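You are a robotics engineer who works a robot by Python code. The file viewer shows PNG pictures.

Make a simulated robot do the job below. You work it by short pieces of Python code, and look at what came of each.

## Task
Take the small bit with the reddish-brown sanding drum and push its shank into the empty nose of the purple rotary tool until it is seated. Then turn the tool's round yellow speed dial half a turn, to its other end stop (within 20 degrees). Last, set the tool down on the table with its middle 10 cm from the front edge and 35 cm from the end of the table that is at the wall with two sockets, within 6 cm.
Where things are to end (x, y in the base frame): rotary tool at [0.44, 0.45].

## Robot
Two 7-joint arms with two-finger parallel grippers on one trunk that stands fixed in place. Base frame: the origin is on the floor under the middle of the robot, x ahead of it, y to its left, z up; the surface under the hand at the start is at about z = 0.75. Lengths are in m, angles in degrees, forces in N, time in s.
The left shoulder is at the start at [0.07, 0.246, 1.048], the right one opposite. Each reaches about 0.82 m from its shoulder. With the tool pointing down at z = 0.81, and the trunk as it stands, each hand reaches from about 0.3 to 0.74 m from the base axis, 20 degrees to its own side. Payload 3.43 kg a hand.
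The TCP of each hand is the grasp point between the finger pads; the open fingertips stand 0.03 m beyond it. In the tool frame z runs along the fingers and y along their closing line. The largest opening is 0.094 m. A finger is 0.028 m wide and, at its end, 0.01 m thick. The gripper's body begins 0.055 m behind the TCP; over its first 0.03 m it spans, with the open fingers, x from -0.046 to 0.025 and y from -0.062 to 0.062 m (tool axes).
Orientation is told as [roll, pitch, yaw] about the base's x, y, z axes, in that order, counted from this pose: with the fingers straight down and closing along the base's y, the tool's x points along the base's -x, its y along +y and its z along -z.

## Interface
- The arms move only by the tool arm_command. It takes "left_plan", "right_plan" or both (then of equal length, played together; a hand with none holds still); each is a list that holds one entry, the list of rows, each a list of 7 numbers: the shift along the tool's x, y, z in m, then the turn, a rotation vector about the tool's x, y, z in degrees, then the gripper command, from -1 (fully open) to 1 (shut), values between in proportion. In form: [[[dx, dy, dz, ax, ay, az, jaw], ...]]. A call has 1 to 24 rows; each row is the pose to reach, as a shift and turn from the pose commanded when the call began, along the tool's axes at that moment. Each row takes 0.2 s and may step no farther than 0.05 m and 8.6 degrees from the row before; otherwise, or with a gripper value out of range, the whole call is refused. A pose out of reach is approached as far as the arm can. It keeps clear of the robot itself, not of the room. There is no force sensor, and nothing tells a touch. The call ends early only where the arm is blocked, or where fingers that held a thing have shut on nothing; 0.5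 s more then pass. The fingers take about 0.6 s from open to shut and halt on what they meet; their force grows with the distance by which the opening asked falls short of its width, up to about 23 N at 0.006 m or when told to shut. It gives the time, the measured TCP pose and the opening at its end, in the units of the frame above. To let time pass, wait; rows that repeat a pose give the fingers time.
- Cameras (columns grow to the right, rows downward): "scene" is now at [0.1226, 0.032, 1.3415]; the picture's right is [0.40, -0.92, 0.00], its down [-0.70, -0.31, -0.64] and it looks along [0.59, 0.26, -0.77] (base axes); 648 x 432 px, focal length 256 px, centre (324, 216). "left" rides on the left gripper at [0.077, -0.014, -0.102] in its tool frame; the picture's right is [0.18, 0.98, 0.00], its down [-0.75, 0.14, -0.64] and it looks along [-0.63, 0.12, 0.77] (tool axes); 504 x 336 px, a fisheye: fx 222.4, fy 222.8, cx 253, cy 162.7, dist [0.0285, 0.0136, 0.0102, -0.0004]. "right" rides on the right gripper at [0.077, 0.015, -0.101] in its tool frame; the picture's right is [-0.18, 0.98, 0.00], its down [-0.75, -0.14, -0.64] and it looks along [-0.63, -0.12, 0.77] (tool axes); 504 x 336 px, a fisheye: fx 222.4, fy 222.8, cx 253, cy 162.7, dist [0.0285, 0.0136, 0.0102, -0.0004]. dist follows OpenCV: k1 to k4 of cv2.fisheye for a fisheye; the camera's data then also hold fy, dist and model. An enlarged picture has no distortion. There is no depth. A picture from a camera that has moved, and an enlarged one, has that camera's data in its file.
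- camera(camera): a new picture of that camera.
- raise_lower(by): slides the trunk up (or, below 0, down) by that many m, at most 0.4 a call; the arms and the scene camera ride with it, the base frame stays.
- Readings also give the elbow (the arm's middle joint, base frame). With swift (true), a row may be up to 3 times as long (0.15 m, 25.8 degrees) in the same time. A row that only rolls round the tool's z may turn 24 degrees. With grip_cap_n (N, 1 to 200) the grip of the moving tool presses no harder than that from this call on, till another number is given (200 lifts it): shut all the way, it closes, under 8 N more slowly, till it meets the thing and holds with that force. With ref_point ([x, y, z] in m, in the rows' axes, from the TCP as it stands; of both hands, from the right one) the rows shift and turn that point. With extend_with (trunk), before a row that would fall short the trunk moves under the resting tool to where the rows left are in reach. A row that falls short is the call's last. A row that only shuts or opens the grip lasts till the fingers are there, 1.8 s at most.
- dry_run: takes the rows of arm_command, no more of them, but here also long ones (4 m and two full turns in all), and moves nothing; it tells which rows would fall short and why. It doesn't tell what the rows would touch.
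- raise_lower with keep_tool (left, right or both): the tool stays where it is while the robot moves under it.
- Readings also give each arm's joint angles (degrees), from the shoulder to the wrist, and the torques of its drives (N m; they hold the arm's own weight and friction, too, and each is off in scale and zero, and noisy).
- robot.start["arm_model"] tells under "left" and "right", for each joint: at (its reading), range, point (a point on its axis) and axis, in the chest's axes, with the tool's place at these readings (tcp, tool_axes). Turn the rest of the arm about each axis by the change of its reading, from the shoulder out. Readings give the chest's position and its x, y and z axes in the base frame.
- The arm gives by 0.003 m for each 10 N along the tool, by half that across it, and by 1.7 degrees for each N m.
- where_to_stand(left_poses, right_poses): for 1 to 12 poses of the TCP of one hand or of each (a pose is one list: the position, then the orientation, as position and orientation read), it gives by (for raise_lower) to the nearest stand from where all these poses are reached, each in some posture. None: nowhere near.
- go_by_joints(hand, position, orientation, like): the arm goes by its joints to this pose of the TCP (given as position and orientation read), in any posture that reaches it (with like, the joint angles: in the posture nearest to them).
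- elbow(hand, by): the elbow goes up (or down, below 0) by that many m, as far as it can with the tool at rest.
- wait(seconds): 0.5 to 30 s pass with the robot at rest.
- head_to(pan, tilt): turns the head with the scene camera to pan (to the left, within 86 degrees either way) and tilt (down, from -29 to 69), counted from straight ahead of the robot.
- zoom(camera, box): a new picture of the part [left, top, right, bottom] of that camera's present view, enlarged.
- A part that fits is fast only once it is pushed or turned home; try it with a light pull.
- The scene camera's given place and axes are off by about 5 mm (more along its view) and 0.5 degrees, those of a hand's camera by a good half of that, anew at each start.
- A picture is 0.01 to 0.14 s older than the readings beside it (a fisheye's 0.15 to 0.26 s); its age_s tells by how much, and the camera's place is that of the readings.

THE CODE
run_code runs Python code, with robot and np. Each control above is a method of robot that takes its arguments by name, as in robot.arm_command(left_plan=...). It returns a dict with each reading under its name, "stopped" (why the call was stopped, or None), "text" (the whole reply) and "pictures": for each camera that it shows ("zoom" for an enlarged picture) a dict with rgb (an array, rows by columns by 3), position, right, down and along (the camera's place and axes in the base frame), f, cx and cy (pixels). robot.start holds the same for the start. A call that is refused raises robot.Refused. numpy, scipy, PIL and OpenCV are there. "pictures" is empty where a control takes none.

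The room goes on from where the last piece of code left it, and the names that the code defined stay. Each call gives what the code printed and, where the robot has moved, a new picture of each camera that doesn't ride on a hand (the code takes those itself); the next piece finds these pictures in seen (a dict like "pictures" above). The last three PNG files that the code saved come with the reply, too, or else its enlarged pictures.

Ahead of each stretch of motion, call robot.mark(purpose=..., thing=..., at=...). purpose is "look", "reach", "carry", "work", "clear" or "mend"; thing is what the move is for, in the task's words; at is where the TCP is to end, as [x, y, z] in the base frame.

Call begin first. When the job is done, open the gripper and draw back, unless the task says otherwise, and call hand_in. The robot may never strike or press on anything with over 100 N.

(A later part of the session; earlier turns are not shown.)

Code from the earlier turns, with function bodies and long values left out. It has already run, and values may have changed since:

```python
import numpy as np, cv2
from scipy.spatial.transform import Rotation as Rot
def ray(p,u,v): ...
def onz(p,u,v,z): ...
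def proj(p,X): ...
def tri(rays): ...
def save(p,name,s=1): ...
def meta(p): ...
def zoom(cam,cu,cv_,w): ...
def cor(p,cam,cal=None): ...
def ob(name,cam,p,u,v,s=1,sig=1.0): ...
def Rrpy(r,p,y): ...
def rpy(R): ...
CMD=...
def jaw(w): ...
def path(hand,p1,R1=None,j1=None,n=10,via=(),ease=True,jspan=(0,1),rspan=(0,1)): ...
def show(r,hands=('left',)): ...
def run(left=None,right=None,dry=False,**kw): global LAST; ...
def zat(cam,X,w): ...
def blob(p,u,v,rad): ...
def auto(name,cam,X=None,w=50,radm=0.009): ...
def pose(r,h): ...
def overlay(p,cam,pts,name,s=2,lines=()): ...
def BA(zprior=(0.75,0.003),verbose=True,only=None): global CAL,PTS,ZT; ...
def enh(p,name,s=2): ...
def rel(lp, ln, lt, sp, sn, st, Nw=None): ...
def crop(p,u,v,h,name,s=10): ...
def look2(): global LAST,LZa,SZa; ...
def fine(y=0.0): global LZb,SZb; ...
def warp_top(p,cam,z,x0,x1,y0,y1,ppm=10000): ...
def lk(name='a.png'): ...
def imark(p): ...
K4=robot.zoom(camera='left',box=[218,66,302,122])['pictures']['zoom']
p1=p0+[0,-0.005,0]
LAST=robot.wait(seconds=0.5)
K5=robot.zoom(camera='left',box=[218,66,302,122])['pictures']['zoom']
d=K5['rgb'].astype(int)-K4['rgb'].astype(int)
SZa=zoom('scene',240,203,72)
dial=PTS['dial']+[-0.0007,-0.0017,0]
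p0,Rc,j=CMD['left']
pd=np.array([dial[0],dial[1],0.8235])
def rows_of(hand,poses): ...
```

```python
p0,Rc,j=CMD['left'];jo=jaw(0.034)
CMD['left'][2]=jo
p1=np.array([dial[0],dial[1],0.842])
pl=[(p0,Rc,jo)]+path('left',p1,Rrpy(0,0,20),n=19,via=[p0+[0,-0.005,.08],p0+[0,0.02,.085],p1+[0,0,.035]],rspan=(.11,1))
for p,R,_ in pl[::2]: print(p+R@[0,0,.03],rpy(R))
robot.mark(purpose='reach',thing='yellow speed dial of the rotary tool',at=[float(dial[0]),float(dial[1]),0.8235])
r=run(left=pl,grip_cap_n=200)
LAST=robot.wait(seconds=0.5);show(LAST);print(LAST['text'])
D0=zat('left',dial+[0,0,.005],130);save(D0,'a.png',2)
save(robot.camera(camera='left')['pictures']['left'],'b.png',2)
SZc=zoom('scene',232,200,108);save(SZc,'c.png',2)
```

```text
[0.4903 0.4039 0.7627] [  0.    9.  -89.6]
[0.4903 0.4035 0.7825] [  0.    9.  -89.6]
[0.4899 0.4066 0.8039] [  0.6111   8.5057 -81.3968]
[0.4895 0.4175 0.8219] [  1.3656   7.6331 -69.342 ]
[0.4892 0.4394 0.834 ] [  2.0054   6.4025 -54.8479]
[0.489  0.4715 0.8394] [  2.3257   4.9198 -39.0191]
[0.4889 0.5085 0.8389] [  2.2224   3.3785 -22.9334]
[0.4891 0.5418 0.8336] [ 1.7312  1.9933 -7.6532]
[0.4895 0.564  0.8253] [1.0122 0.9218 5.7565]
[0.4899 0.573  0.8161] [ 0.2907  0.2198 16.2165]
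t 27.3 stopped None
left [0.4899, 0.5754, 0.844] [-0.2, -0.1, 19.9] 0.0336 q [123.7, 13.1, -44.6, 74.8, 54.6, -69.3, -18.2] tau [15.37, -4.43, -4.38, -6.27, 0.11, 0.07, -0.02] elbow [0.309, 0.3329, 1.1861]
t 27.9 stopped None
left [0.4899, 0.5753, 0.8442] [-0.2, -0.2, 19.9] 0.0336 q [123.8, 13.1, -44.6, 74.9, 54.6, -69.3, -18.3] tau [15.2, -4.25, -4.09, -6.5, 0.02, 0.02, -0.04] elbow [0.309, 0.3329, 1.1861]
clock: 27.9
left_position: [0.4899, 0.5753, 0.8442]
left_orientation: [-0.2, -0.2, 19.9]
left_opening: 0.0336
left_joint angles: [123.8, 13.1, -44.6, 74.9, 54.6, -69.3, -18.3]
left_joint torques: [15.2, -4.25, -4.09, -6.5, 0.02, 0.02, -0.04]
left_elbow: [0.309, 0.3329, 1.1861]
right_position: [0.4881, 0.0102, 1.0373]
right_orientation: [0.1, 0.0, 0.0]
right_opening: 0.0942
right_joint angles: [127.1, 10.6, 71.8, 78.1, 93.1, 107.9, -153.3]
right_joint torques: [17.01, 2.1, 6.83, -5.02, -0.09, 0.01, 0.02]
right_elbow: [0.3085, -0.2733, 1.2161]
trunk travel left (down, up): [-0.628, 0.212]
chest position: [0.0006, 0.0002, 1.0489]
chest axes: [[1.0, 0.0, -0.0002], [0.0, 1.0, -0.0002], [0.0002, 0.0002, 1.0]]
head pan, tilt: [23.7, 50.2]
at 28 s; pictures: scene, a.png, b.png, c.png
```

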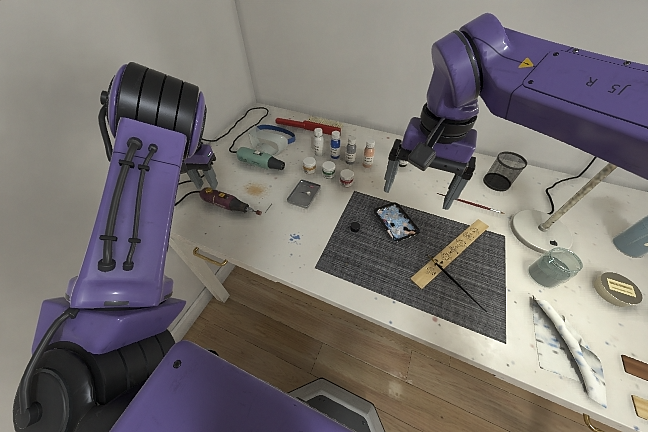

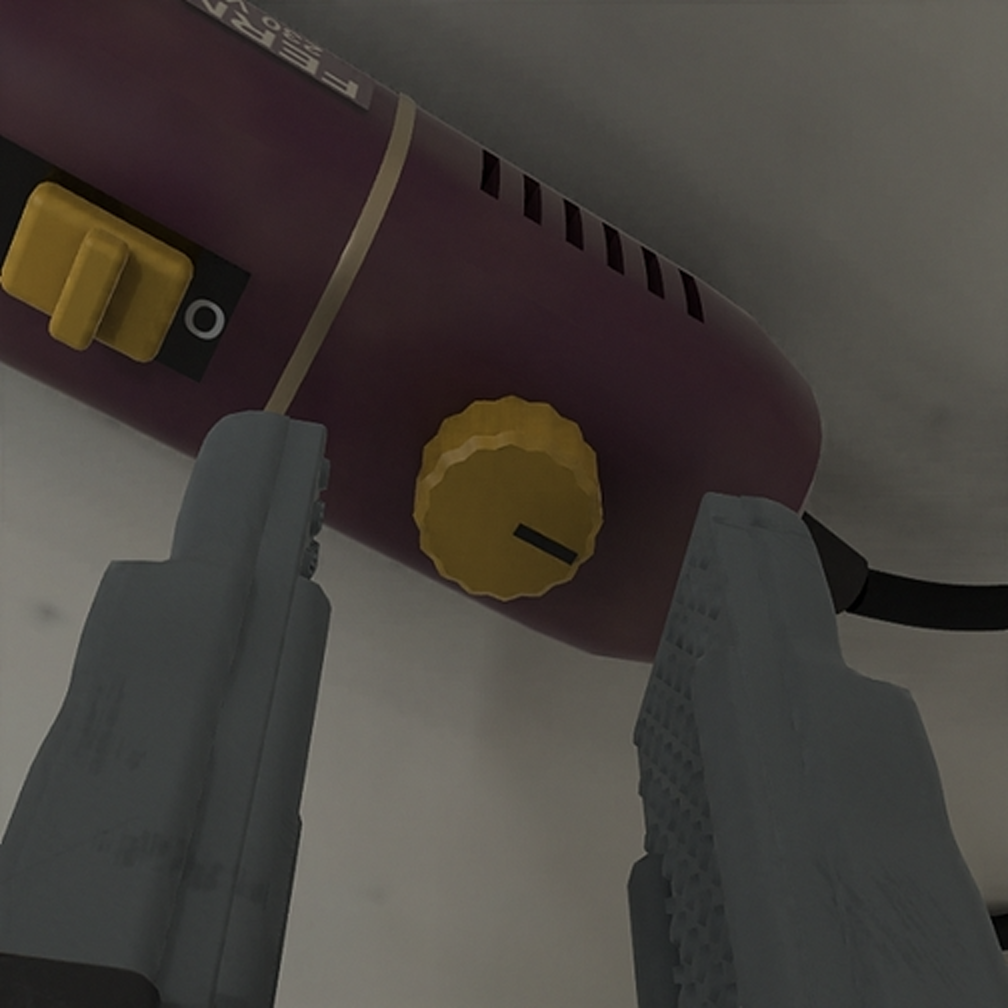

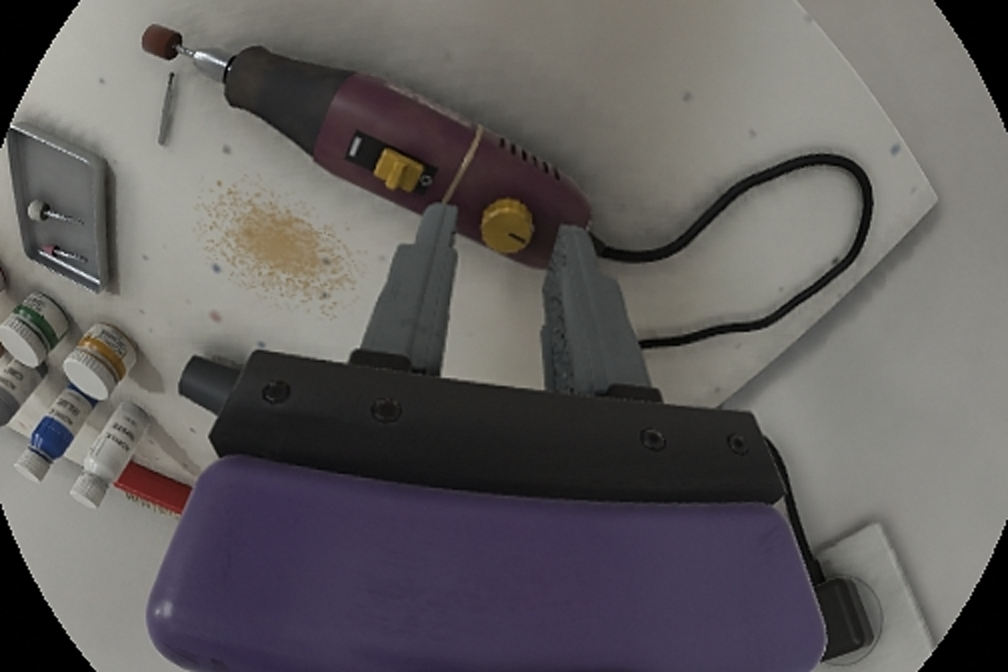

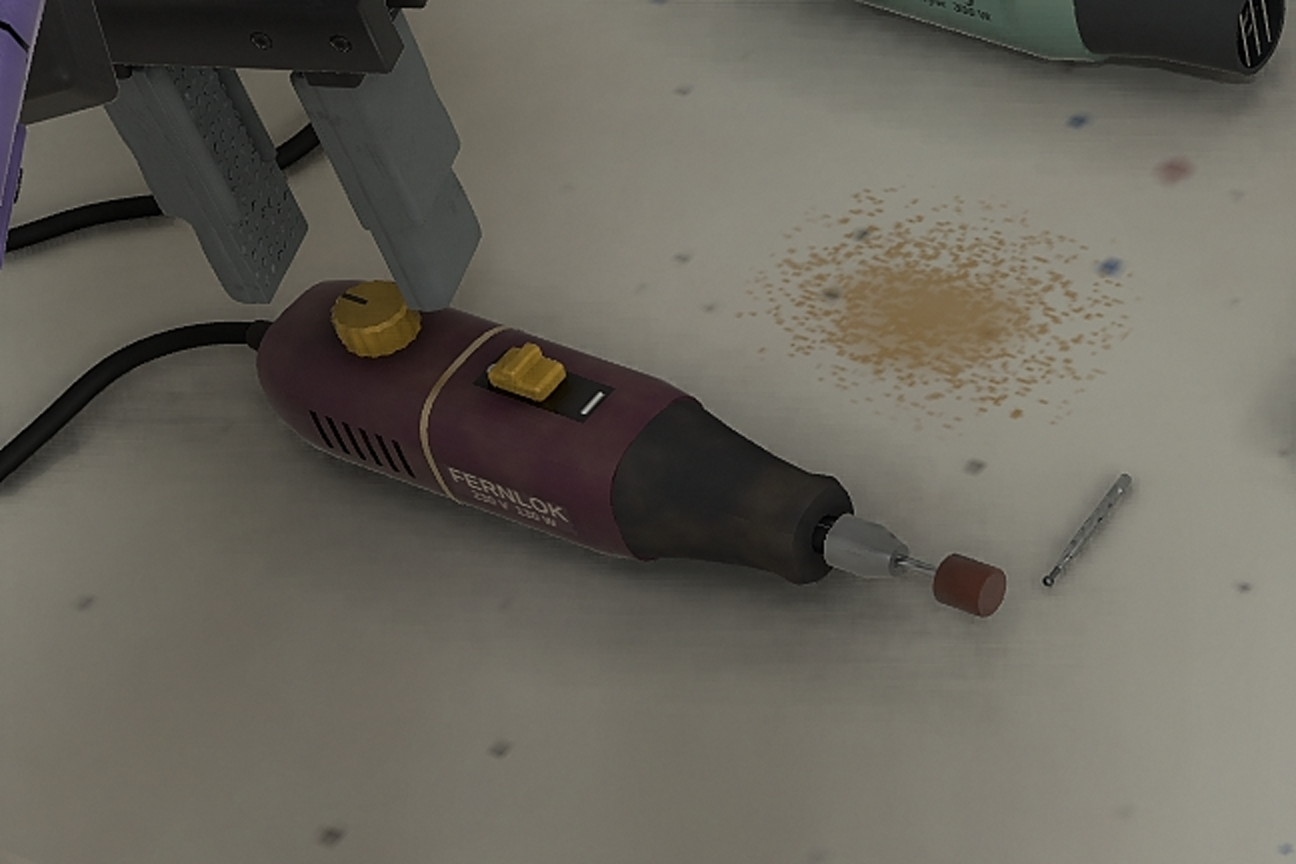

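```python
l=cor(D0,'left');s=cor(SZc,'scene')
A=tri([ray(l,705/2,493/2),ray(s,268/2,303/2)]);Dd=tri([ray(l,509/2,522/2),ray(s,371/2,303/2)]);Mk=tri([ray(l,546/2,544/2),ray(s,354/2,298/2)])
print(A,Dd,Mk)
p_,R_=pose(LAST,'left')
Anom=p_+R_@[.0138,.0336/2+.001,.03];print(Anom)
dial_rel=Dd[0]-A[0]+Anom;print('dial top in arm frame',dial_rel,'tool',R_.T@(dial_rel-p_))
print('dia',np.linalg.norm(onz(l,415/2,505/2,Dd[0][2])-onz(l,603/2,525/2,Dd[0][2])))
print('mark dir',onz(l,575/2,560/2,Dd[0][2])-onz(l,517/2,528/2,Dd[0][2]))
print('plate corner',tri([ray(l,251/2,272/2),ray(s,474/2,383/2)]))
SZd=zoom('scene',250,209,54);save(SZd,'a.png',2)
```

```text
(array([0.4734, 0.5869, 0.8117]), [np.float64(0.0005622017327729068), np.float64(0.0005622017327727788)]) (array([0.4912, 0.5754, 0.7998]), [np.float64(0.0003016457140996092), np.float64(0.0003016457140996797)]) (array([0.4909, 0.5799, 0.8004]), [np.float64(0.0005897689207133584), np.float64(0.0005897689207134352)])
[0.471  0.5873 0.8141]
dial top in arm frame [0.4889 0.5758 0.8022] tool [0.001  0.0009 0.042 ]
dia 0.01983402936984506
mark dir [0.0001 0.0073 0.    ]
plate corner (array([0.4844, 0.5414, 0.7911]), [np.float64(0.00027482465493098895), np.float64(0.0002748246549308966)])
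at 28 s; pictures: a.png
```

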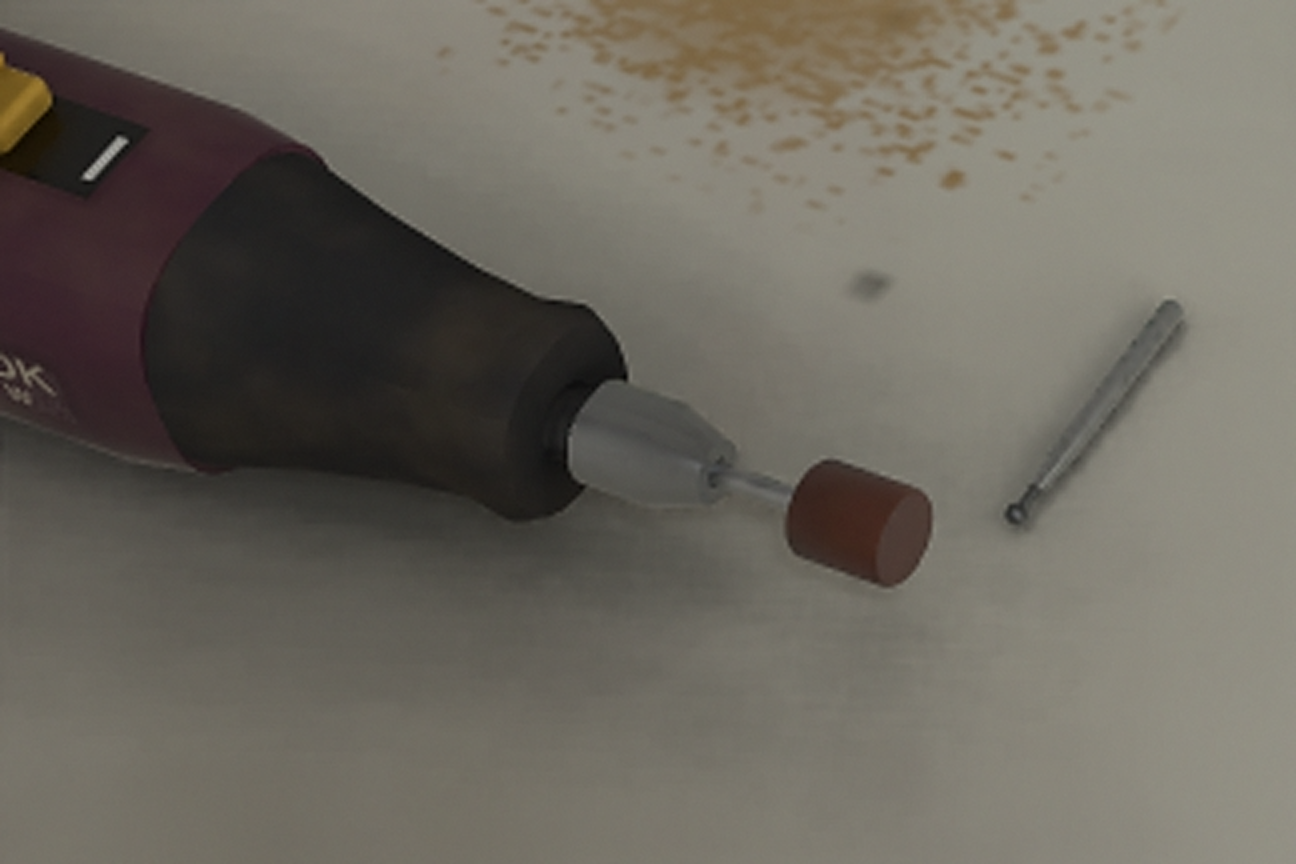

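```python
pd=np.array([0.490,0.5748,0.8232])
robot.mark(purpose='reach',thing='yellow speed dial of the rotary tool',at=list(map(float,pd)))
pl=path('left',pd,j1=jaw(0.028),n=4)
pl.append((pd,pl[-1][1],1.0))
r=run(left=pl,grip_cap_n=12)
D1=zat('left',dial,150);save(D1,'a.png',2)
SZc=zoom('scene',232,200,108);save(SZc,'c.png',2)
```

```text
t 30.0 stopped None
left [0.4896, 0.5743, 0.8226] [-0.1, 0.0, 19.8] 0.0182 q [121.7, 13.9, -43.4, 74.5, 54.3, -67.1, -19.2] tau [16.45, -4.61, -4.15, -6.77, 0.24, -0.03, -0.09] elbow [0.3181, 0.3375, 1.1748]
at 30 s; pictures: scene, a.png, c.png
```

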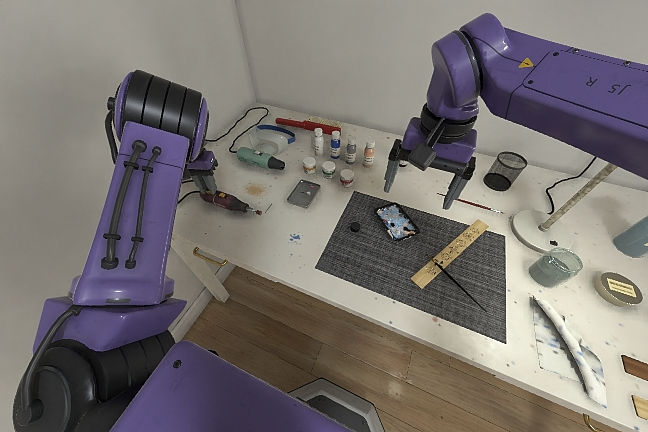

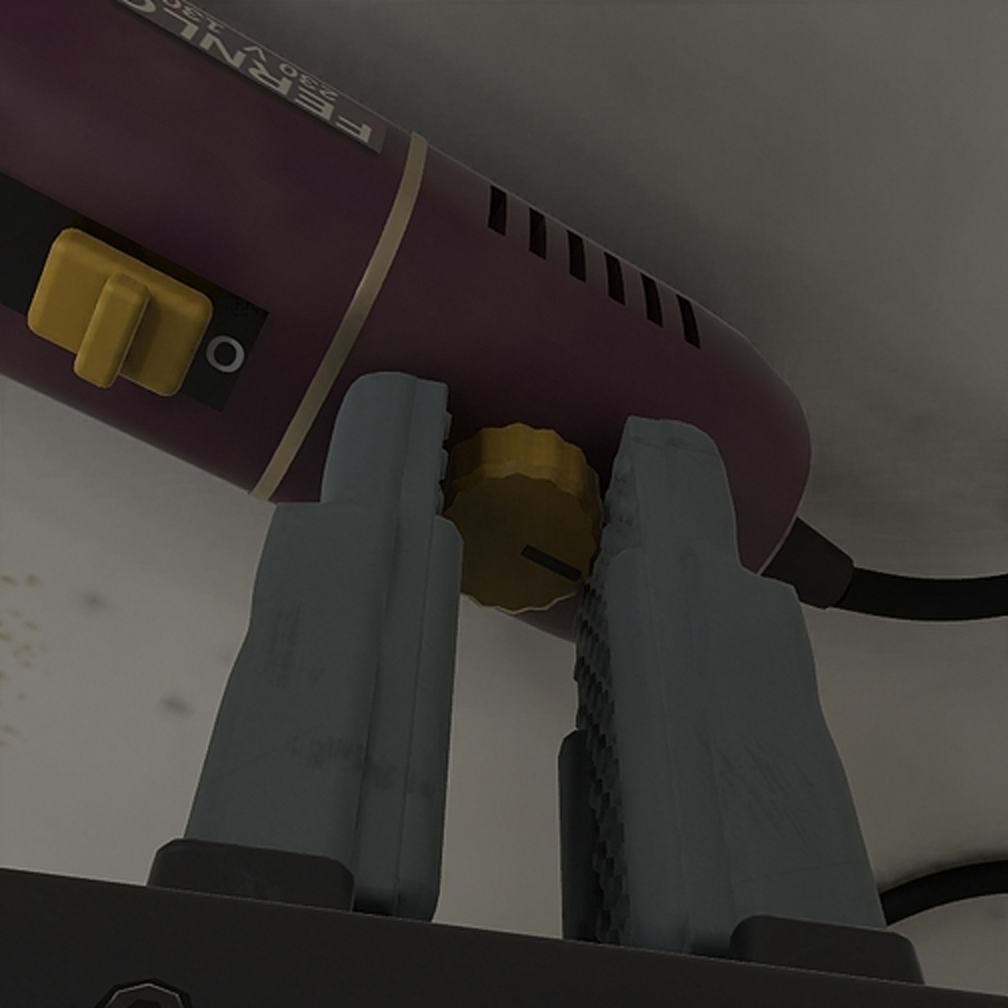

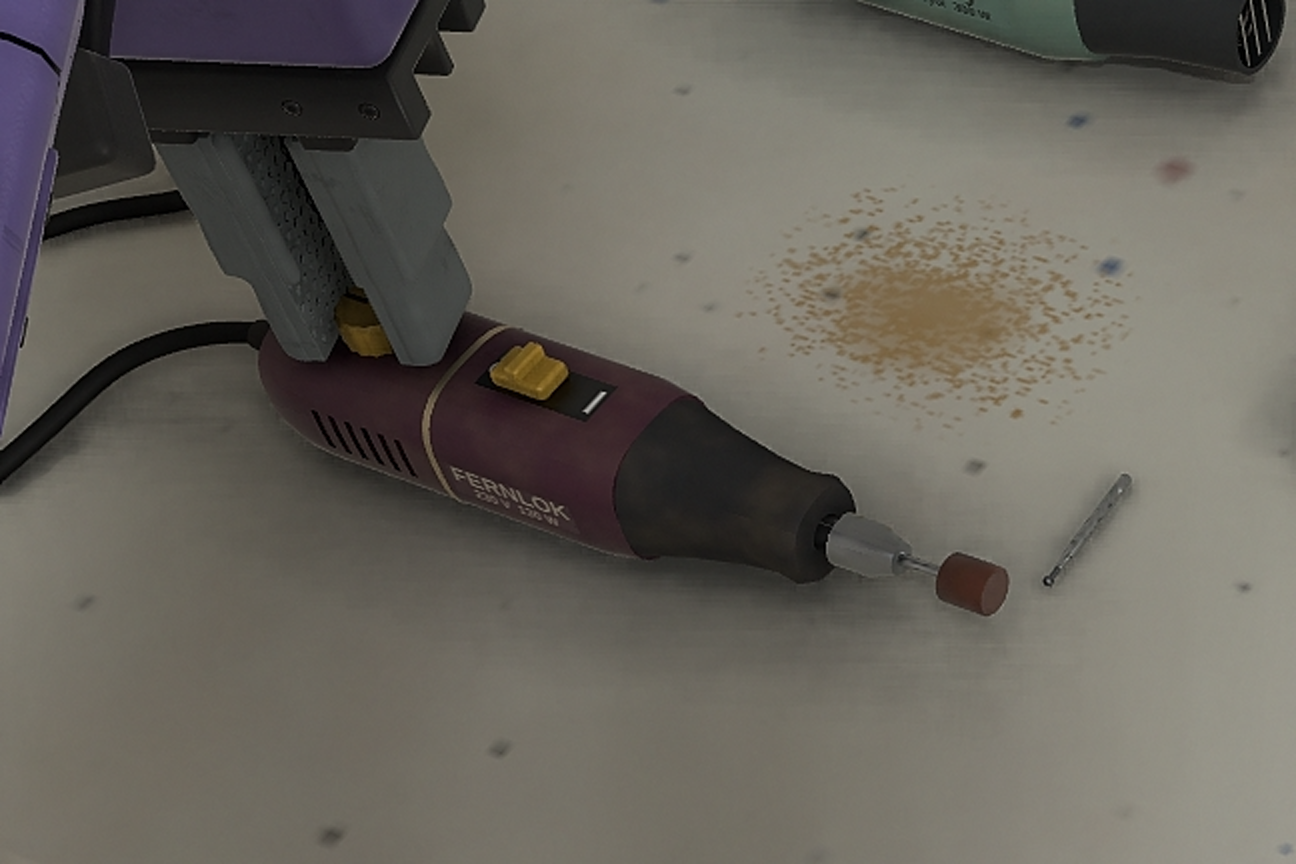

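```python
robot.mark(purpose='work',thing='yellow speed dial of the rotary tool',at=list(map(float,pd)))
r=run(left=[(pd,Rrpy(0,0,y),1.0) for y in (17,13,10)])
D2=zat('left',dial,150);save(D2,'a.png',2)
SZc=zoom('scene',232,200,108);save(SZc,'c.png',2)
```

```text
t 30.9 stopped None
left [0.4897, 0.5745, 0.8226] [-0.2, 0.0, 10.0] 0.0182 q [122.6, 14.9, -42.2, 74.4, 52.0, -66.4, -28.1] tau [16.14, -4.84, -4.42, -6.8, -0.03, 0.17, -0.1] elbow [0.3127, 0.3395, 1.1787]
at 31 s; pictures: scene, a.png, c.png
```

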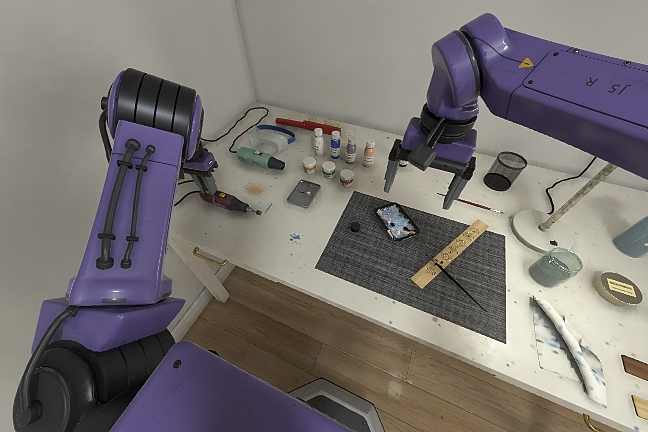

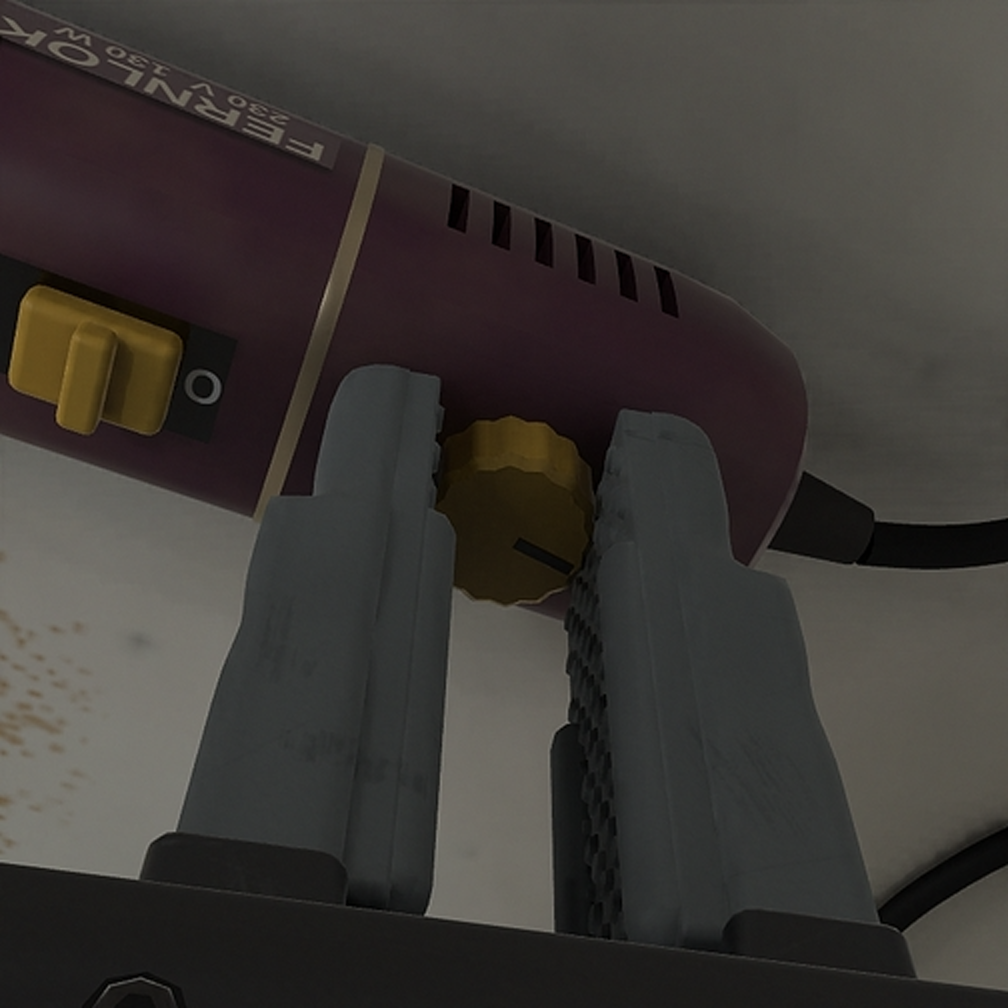

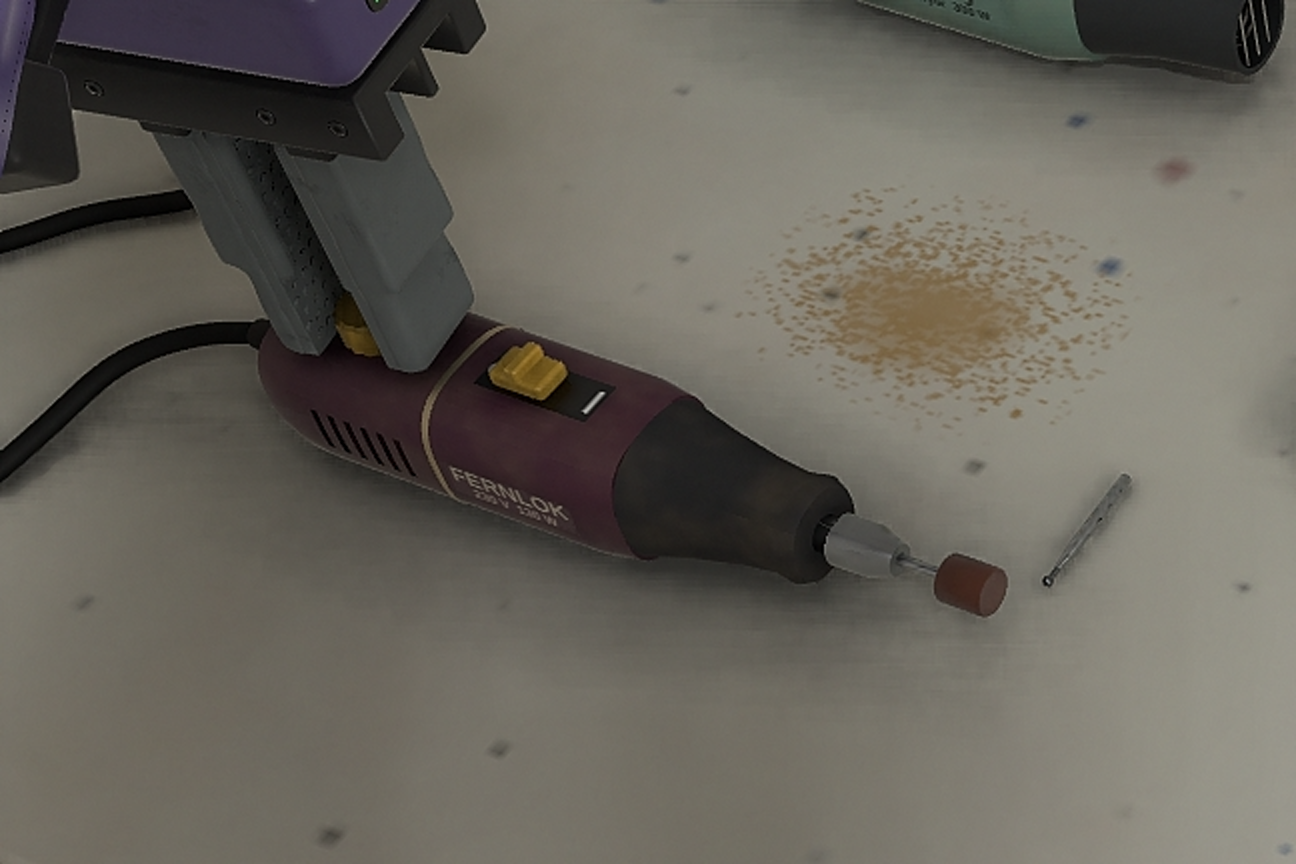

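```python
robot.mark(purpose='work',thing='yellow speed dial of the rotary tool',at=list(map(float,pd)))
steps=np.array([5]+[8.5]*18+[7,4,2]);ys=10-np.cumsum(steps);print(ys[-1])
r=run(left=[(pd,Rrpy(0,0,y),1.0) for y in ys])
D3=zat('left',dial,150);save(D3,'a.png',2)
SZc=zoom('scene',232,200,108);save(SZc,'c.png',2)
save(robot.camera(camera='left')['pictures']['left'],'b.png',2)
```

```text
-161.0
t 35.7 stopped None
left [0.4896, 0.5747, 0.8228] [-0.1, -0.1, -160.7] 0.0182 q [137.9, 41.3, -13.1, 74.3, -6.4, -63.5, -168.6] tau [14.29, -8.37, 2.53, -7.77, 0.0, 0.16, -0.09] elbow [0.2325, 0.4428, 1.1883]
at 36 s; pictures: scene, a.png, c.png, b.png
```

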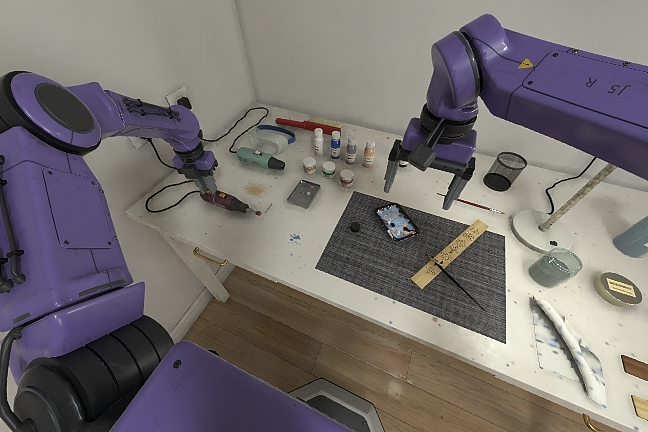

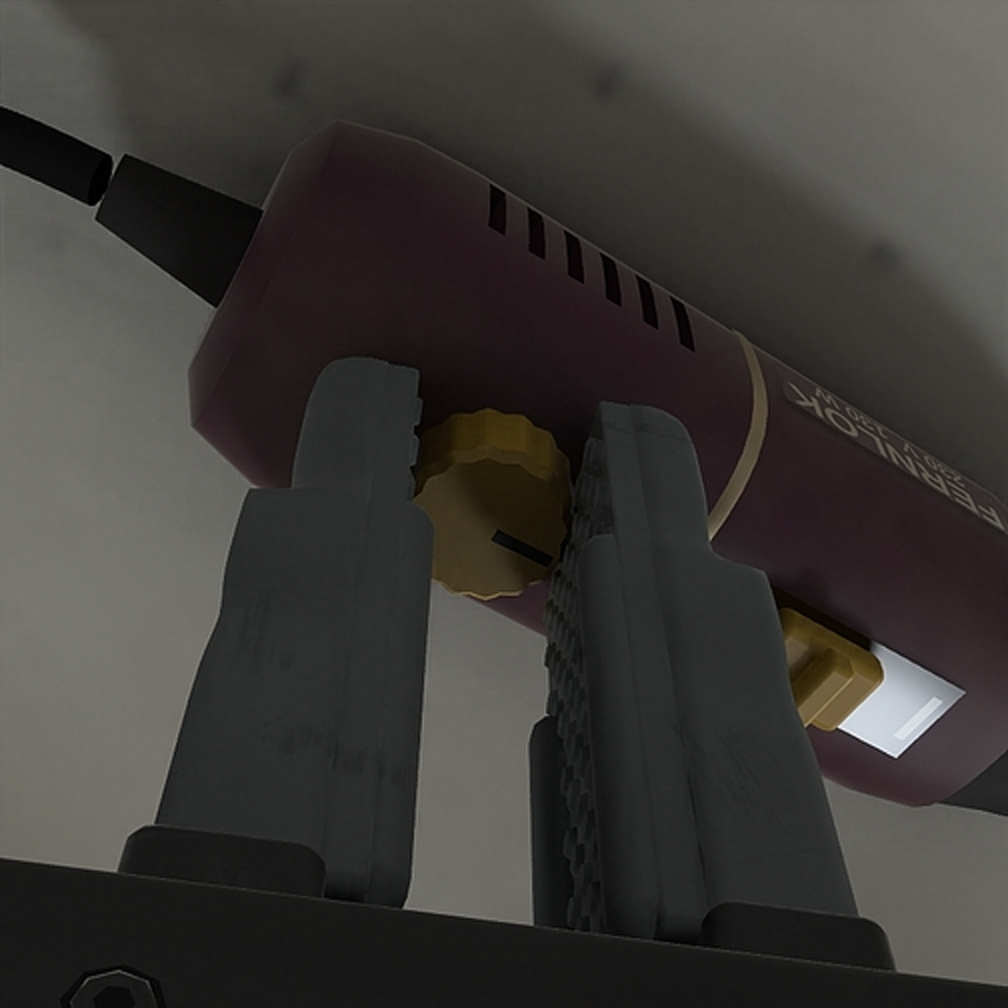

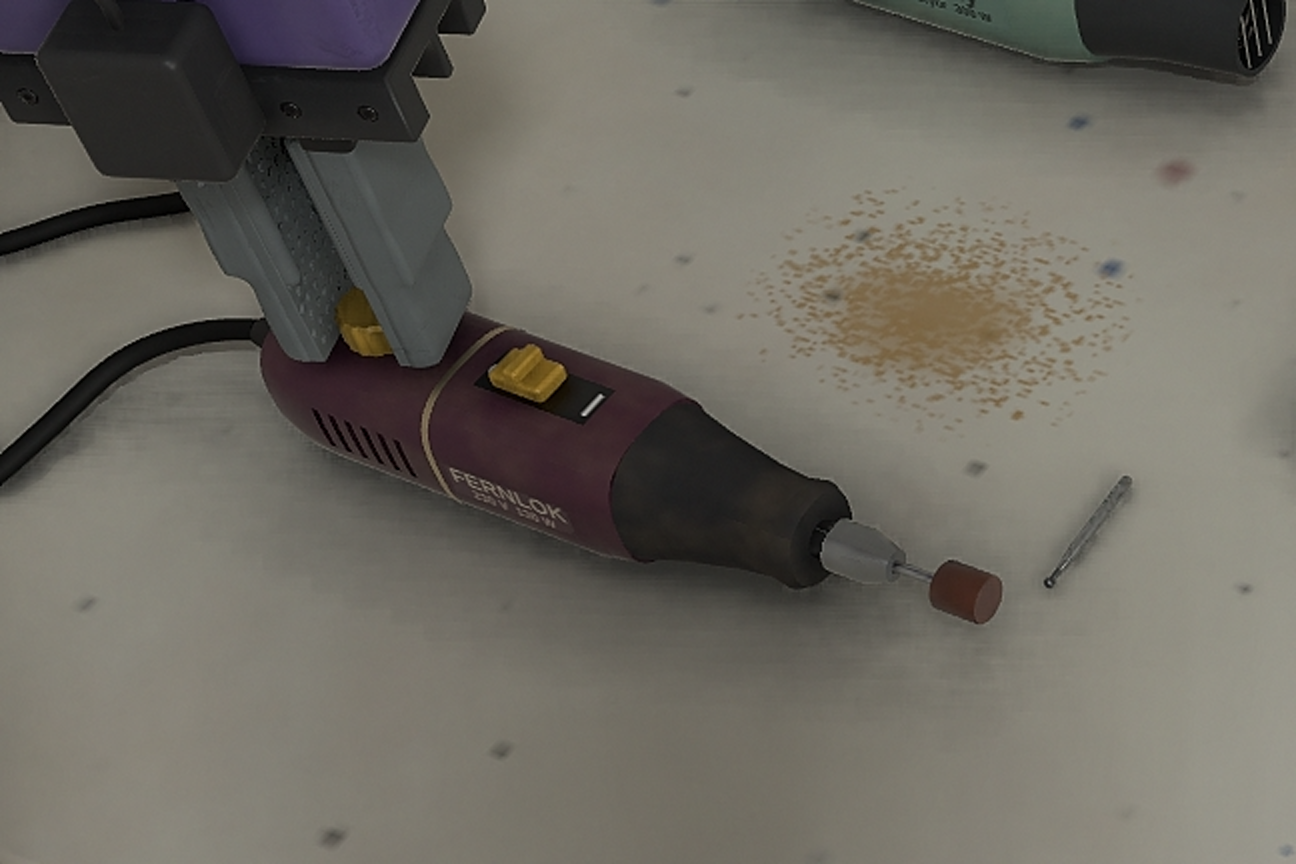

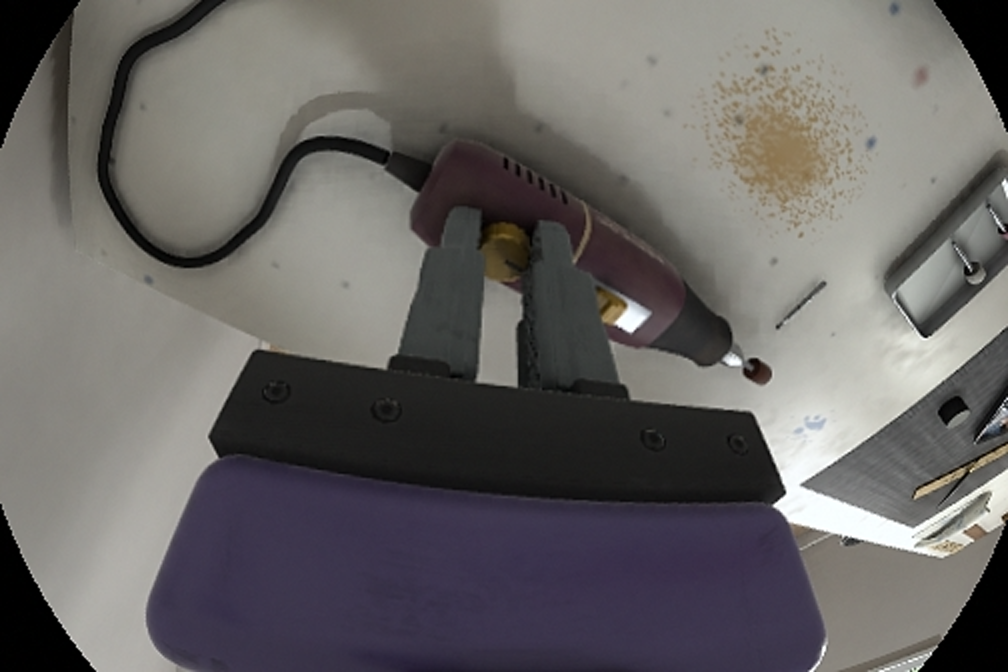

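```python
p0,Rc,j=CMD['left'];jo=jaw(0.032);CMD['left'][2]=jo
pg=np.array([0.4893,0.535,0.788]);Rg=Rrpy(0,0,-90.7)
pl=[(p0,Rc,jo)]+path('left',pg,Rg,jaw(0.074),n=18,via=[p0+[0,0,.04],[0.4893,0.535,0.875],[0.4893,0.535,0.86]],rspan=(.05,.68),jspan=(.2,.55))
for p,R,j in pl: print(p+R@[0,0,.03],rpy(R)[2].round(1),round((1-j)*.047,3))
robot.mark(purpose='reach',thing='purple rotary tool',at=list(map(float,pg)))
r=run(left=pl,grip_cap_n=200)
SZc=zoom('scene',232,200,108);save(SZc,'c.png',2)
save(robot.camera(camera='left')['pictures']['left'],'b.png',2)
```

```text
[0.49   0.5748 0.7932] -161.0 0.032
[0.49   0.5746 0.7982] -160.7 0.032
[0.49   0.5737 0.8039] -156.7 0.032
[0.4899 0.5719 0.81  ] -151.3 0.032
[0.4899 0.5691 0.8159] -144.9 0.035
[0.4898 0.5655 0.8213] -137.8 0.041
[0.4898 0.5612 0.8257] -130.3 0.048
[0.4897 0.5565 0.8287] -122.5 0.055
[0.4896 0.5518 0.8301] -114.9 0.061
[0.4895 0.5474 0.8296] -107.7 0.068
[0.4895 0.5436 0.8272] -101.2 0.074
[0.4894 0.5405 0.8227] -95.7 0.074
[0.4894 0.5382 0.8162] -91.5 0.074
[0.4893 0.5367 0.808 ] -90.7 0.074
[0.4893 0.5357 0.7984] -90.7 0.074
[0.4893 0.5353 0.7879] -90.7 0.074
[0.4893 0.5351 0.7772] -90.7 0.074
[0.4893 0.535  0.7669] -90.7 0.074
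[0.4893 0.535  0.758 ] -90.7 0.074
t 40.2 stopped None
left [0.4906, 0.5354, 0.7884] [0.0, 0.0, -90.7] 0.074 q [133.1, 31.9, -17.8, 80.6, 4.3, -53.1, -105.3] tau [13.82, -6.1, 0.61, -6.64, -0.05, 0.11, -0.11] elbow [0.2669, 0.4056, 1.1939]
at 40 s; pictures: scene, c.png, b.png
```

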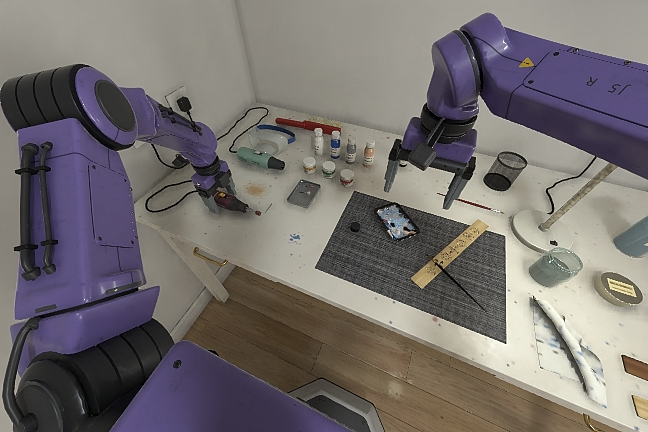

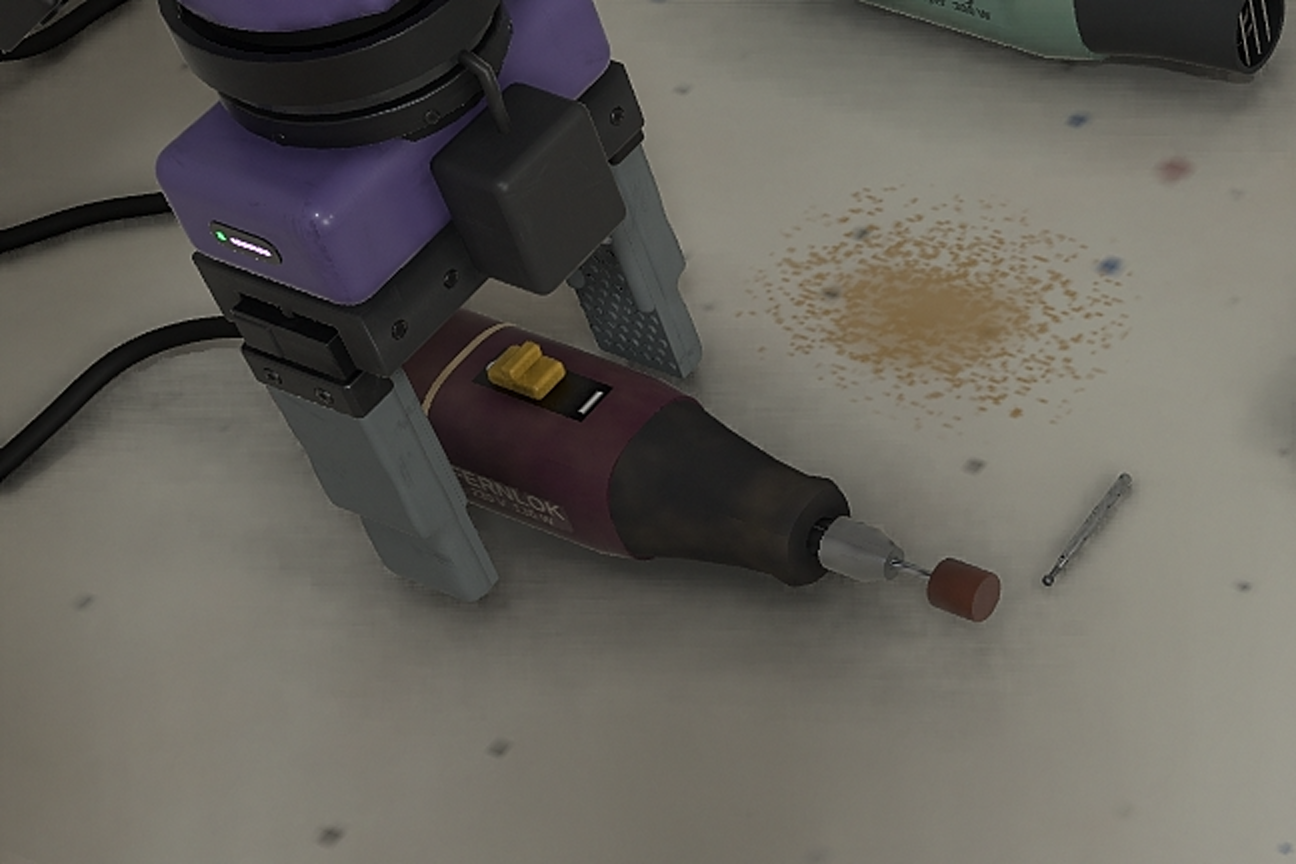

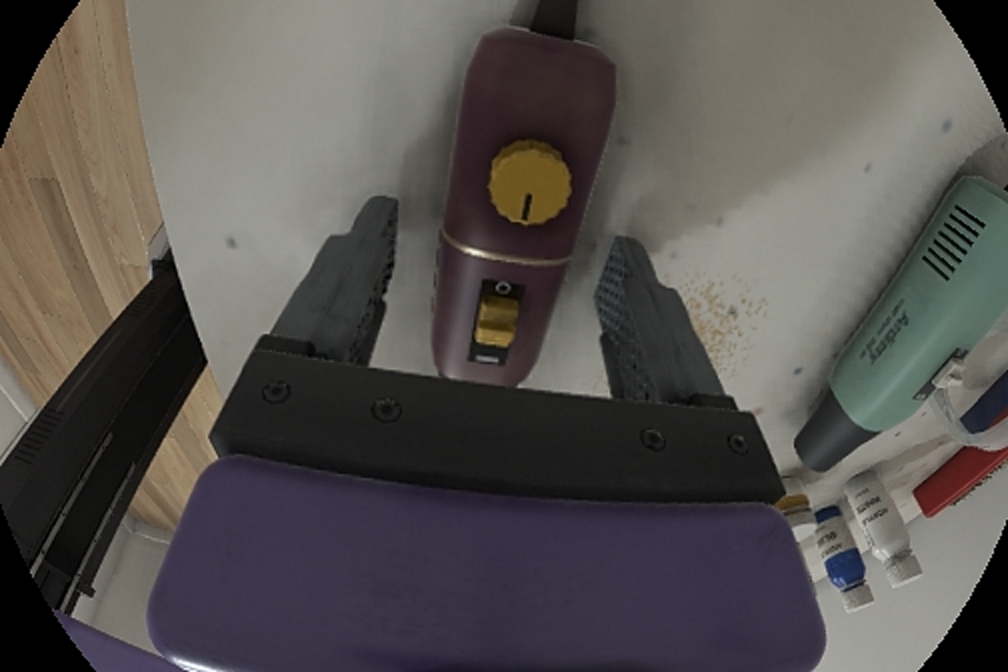

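```python
p0,Rc,j=CMD['left'];CMD['left'][2]=1.0
pe=np.array([0.44,0.461,0.7878])
pl=[(p0,Rc,1.0)]+path('left',pe,n=13,via=[p0+[0,0,.035],p0+[0,0,.035],pe+[0,0,.035],pe+[0,0,.015]])
robot.mark(purpose='carry',thing='purple rotary tool',at=list(map(float,pe)))
r=run(left=pl)
SZc=zat('scene',[0.44,0.44,0.77],130);save(SZc,'c.png',2)
save(robot.camera(camera='left')['pictures']['left'],'b.png',2)
```

```text
t 43.7 stopped None
left [0.4388, 0.4606, 0.7882] [-0.1, -0.1, -90.7] 0.0415 q [143.4, 23.5, -21.2, 104.1, 1.5, -39.2, -104.4] tau [13.72, -6.45, 0.51, -6.73, 0.09, 0.0, 0.03] elbow [0.2497, 0.3742, 1.2398]
at 44 s; pictures: scene, c.png, b.png
```

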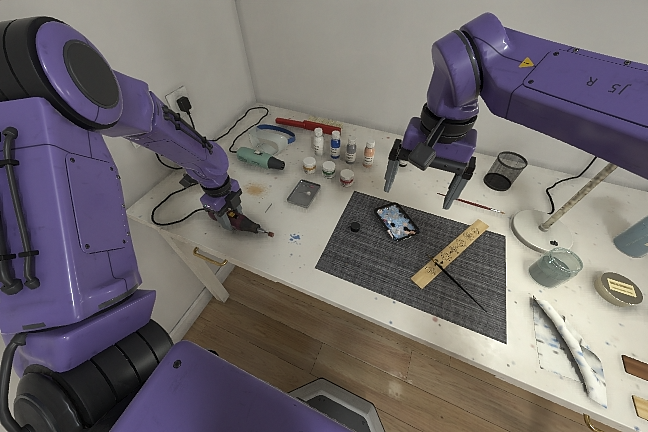

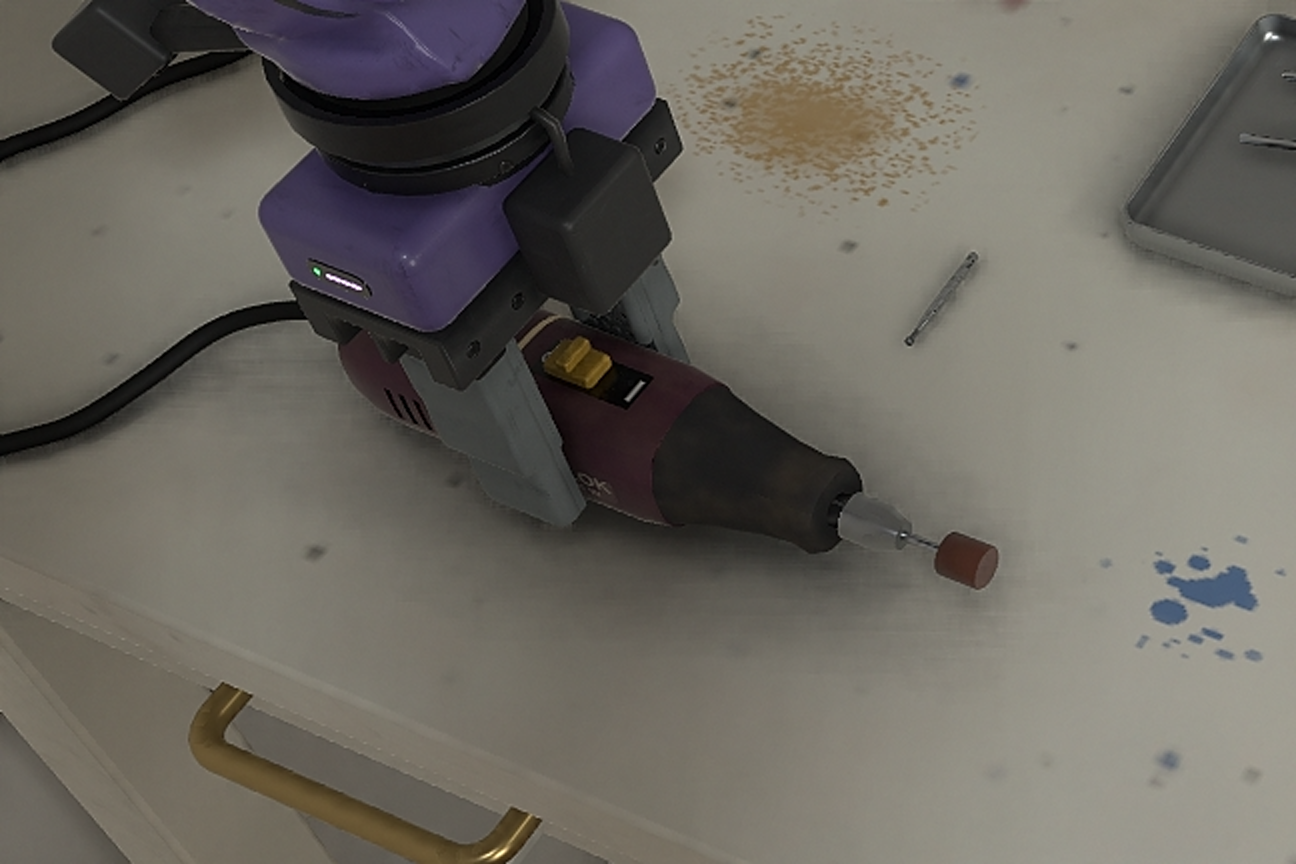

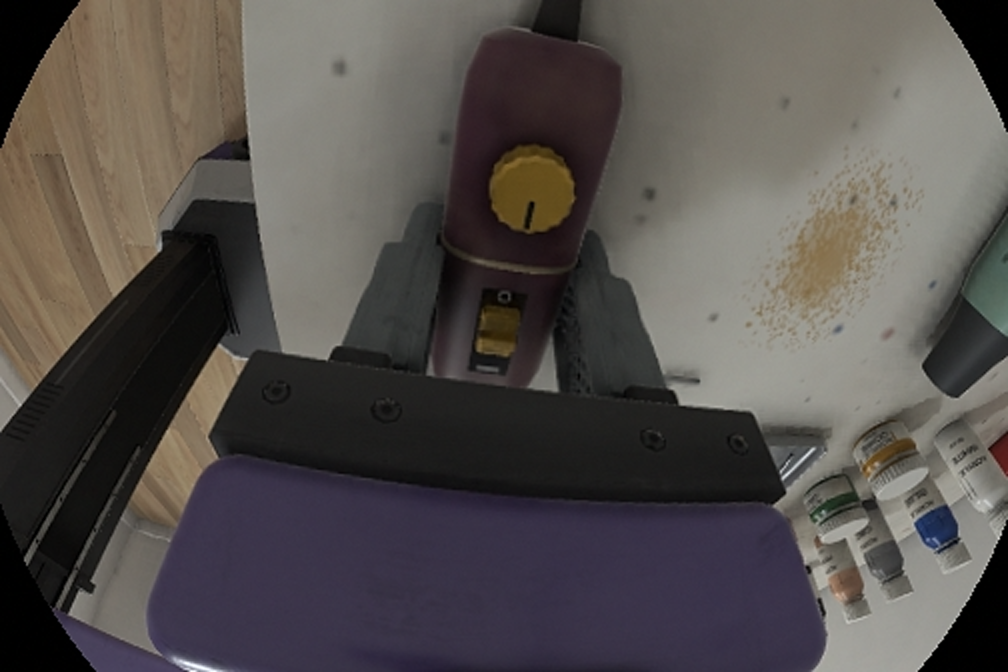

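```python
n=onz(cor(SZc,'scene'),903/2,537/2,.7702);print('nose',n)
assert np.linalg.norm(n[:2]-[0.4375,0.351])<0.004
p0,Rc,j=CMD['left'];CMD['left'][2]=jaw(0.08)
pu=np.array([0.42,0.49,0.95])
robot.mark(purpose='clear',thing='purple rotary tool',at=list(map(float,pu)))
r=run(left=[(p0,Rc,jaw(0.08))]+path('left',pu,j1=-1.,n=8,via=[p0+[0,0,.08]]))
SZe=zat('scene',[0.44,0.44,0.77],108);save(SZe,'a.png',2)
SZf=zoom('scene',255,170,290);save(SZf,'b.png',2)
LZe=zat('left',[0.44,0.48,0.79],110);save(LZe,'c.png',2)
```

```text
nose [0.4367 0.351  0.7702]
t 46.7 stopped None
left [0.4193, 0.49, 0.9504] [-0.1, -0.3, -90.8] 0.0918 q [165.7, 18.2, -29.3, 103.0, 8.0, -65.6, -100.4] tau [9.66, -7.17, 0.85, -7.71, 0.02, 0.07, -0.06] elbow [0.1632, 0.3514, 1.3042]
at 47 s; pictures: scene, a.png, b.png, c.png
```

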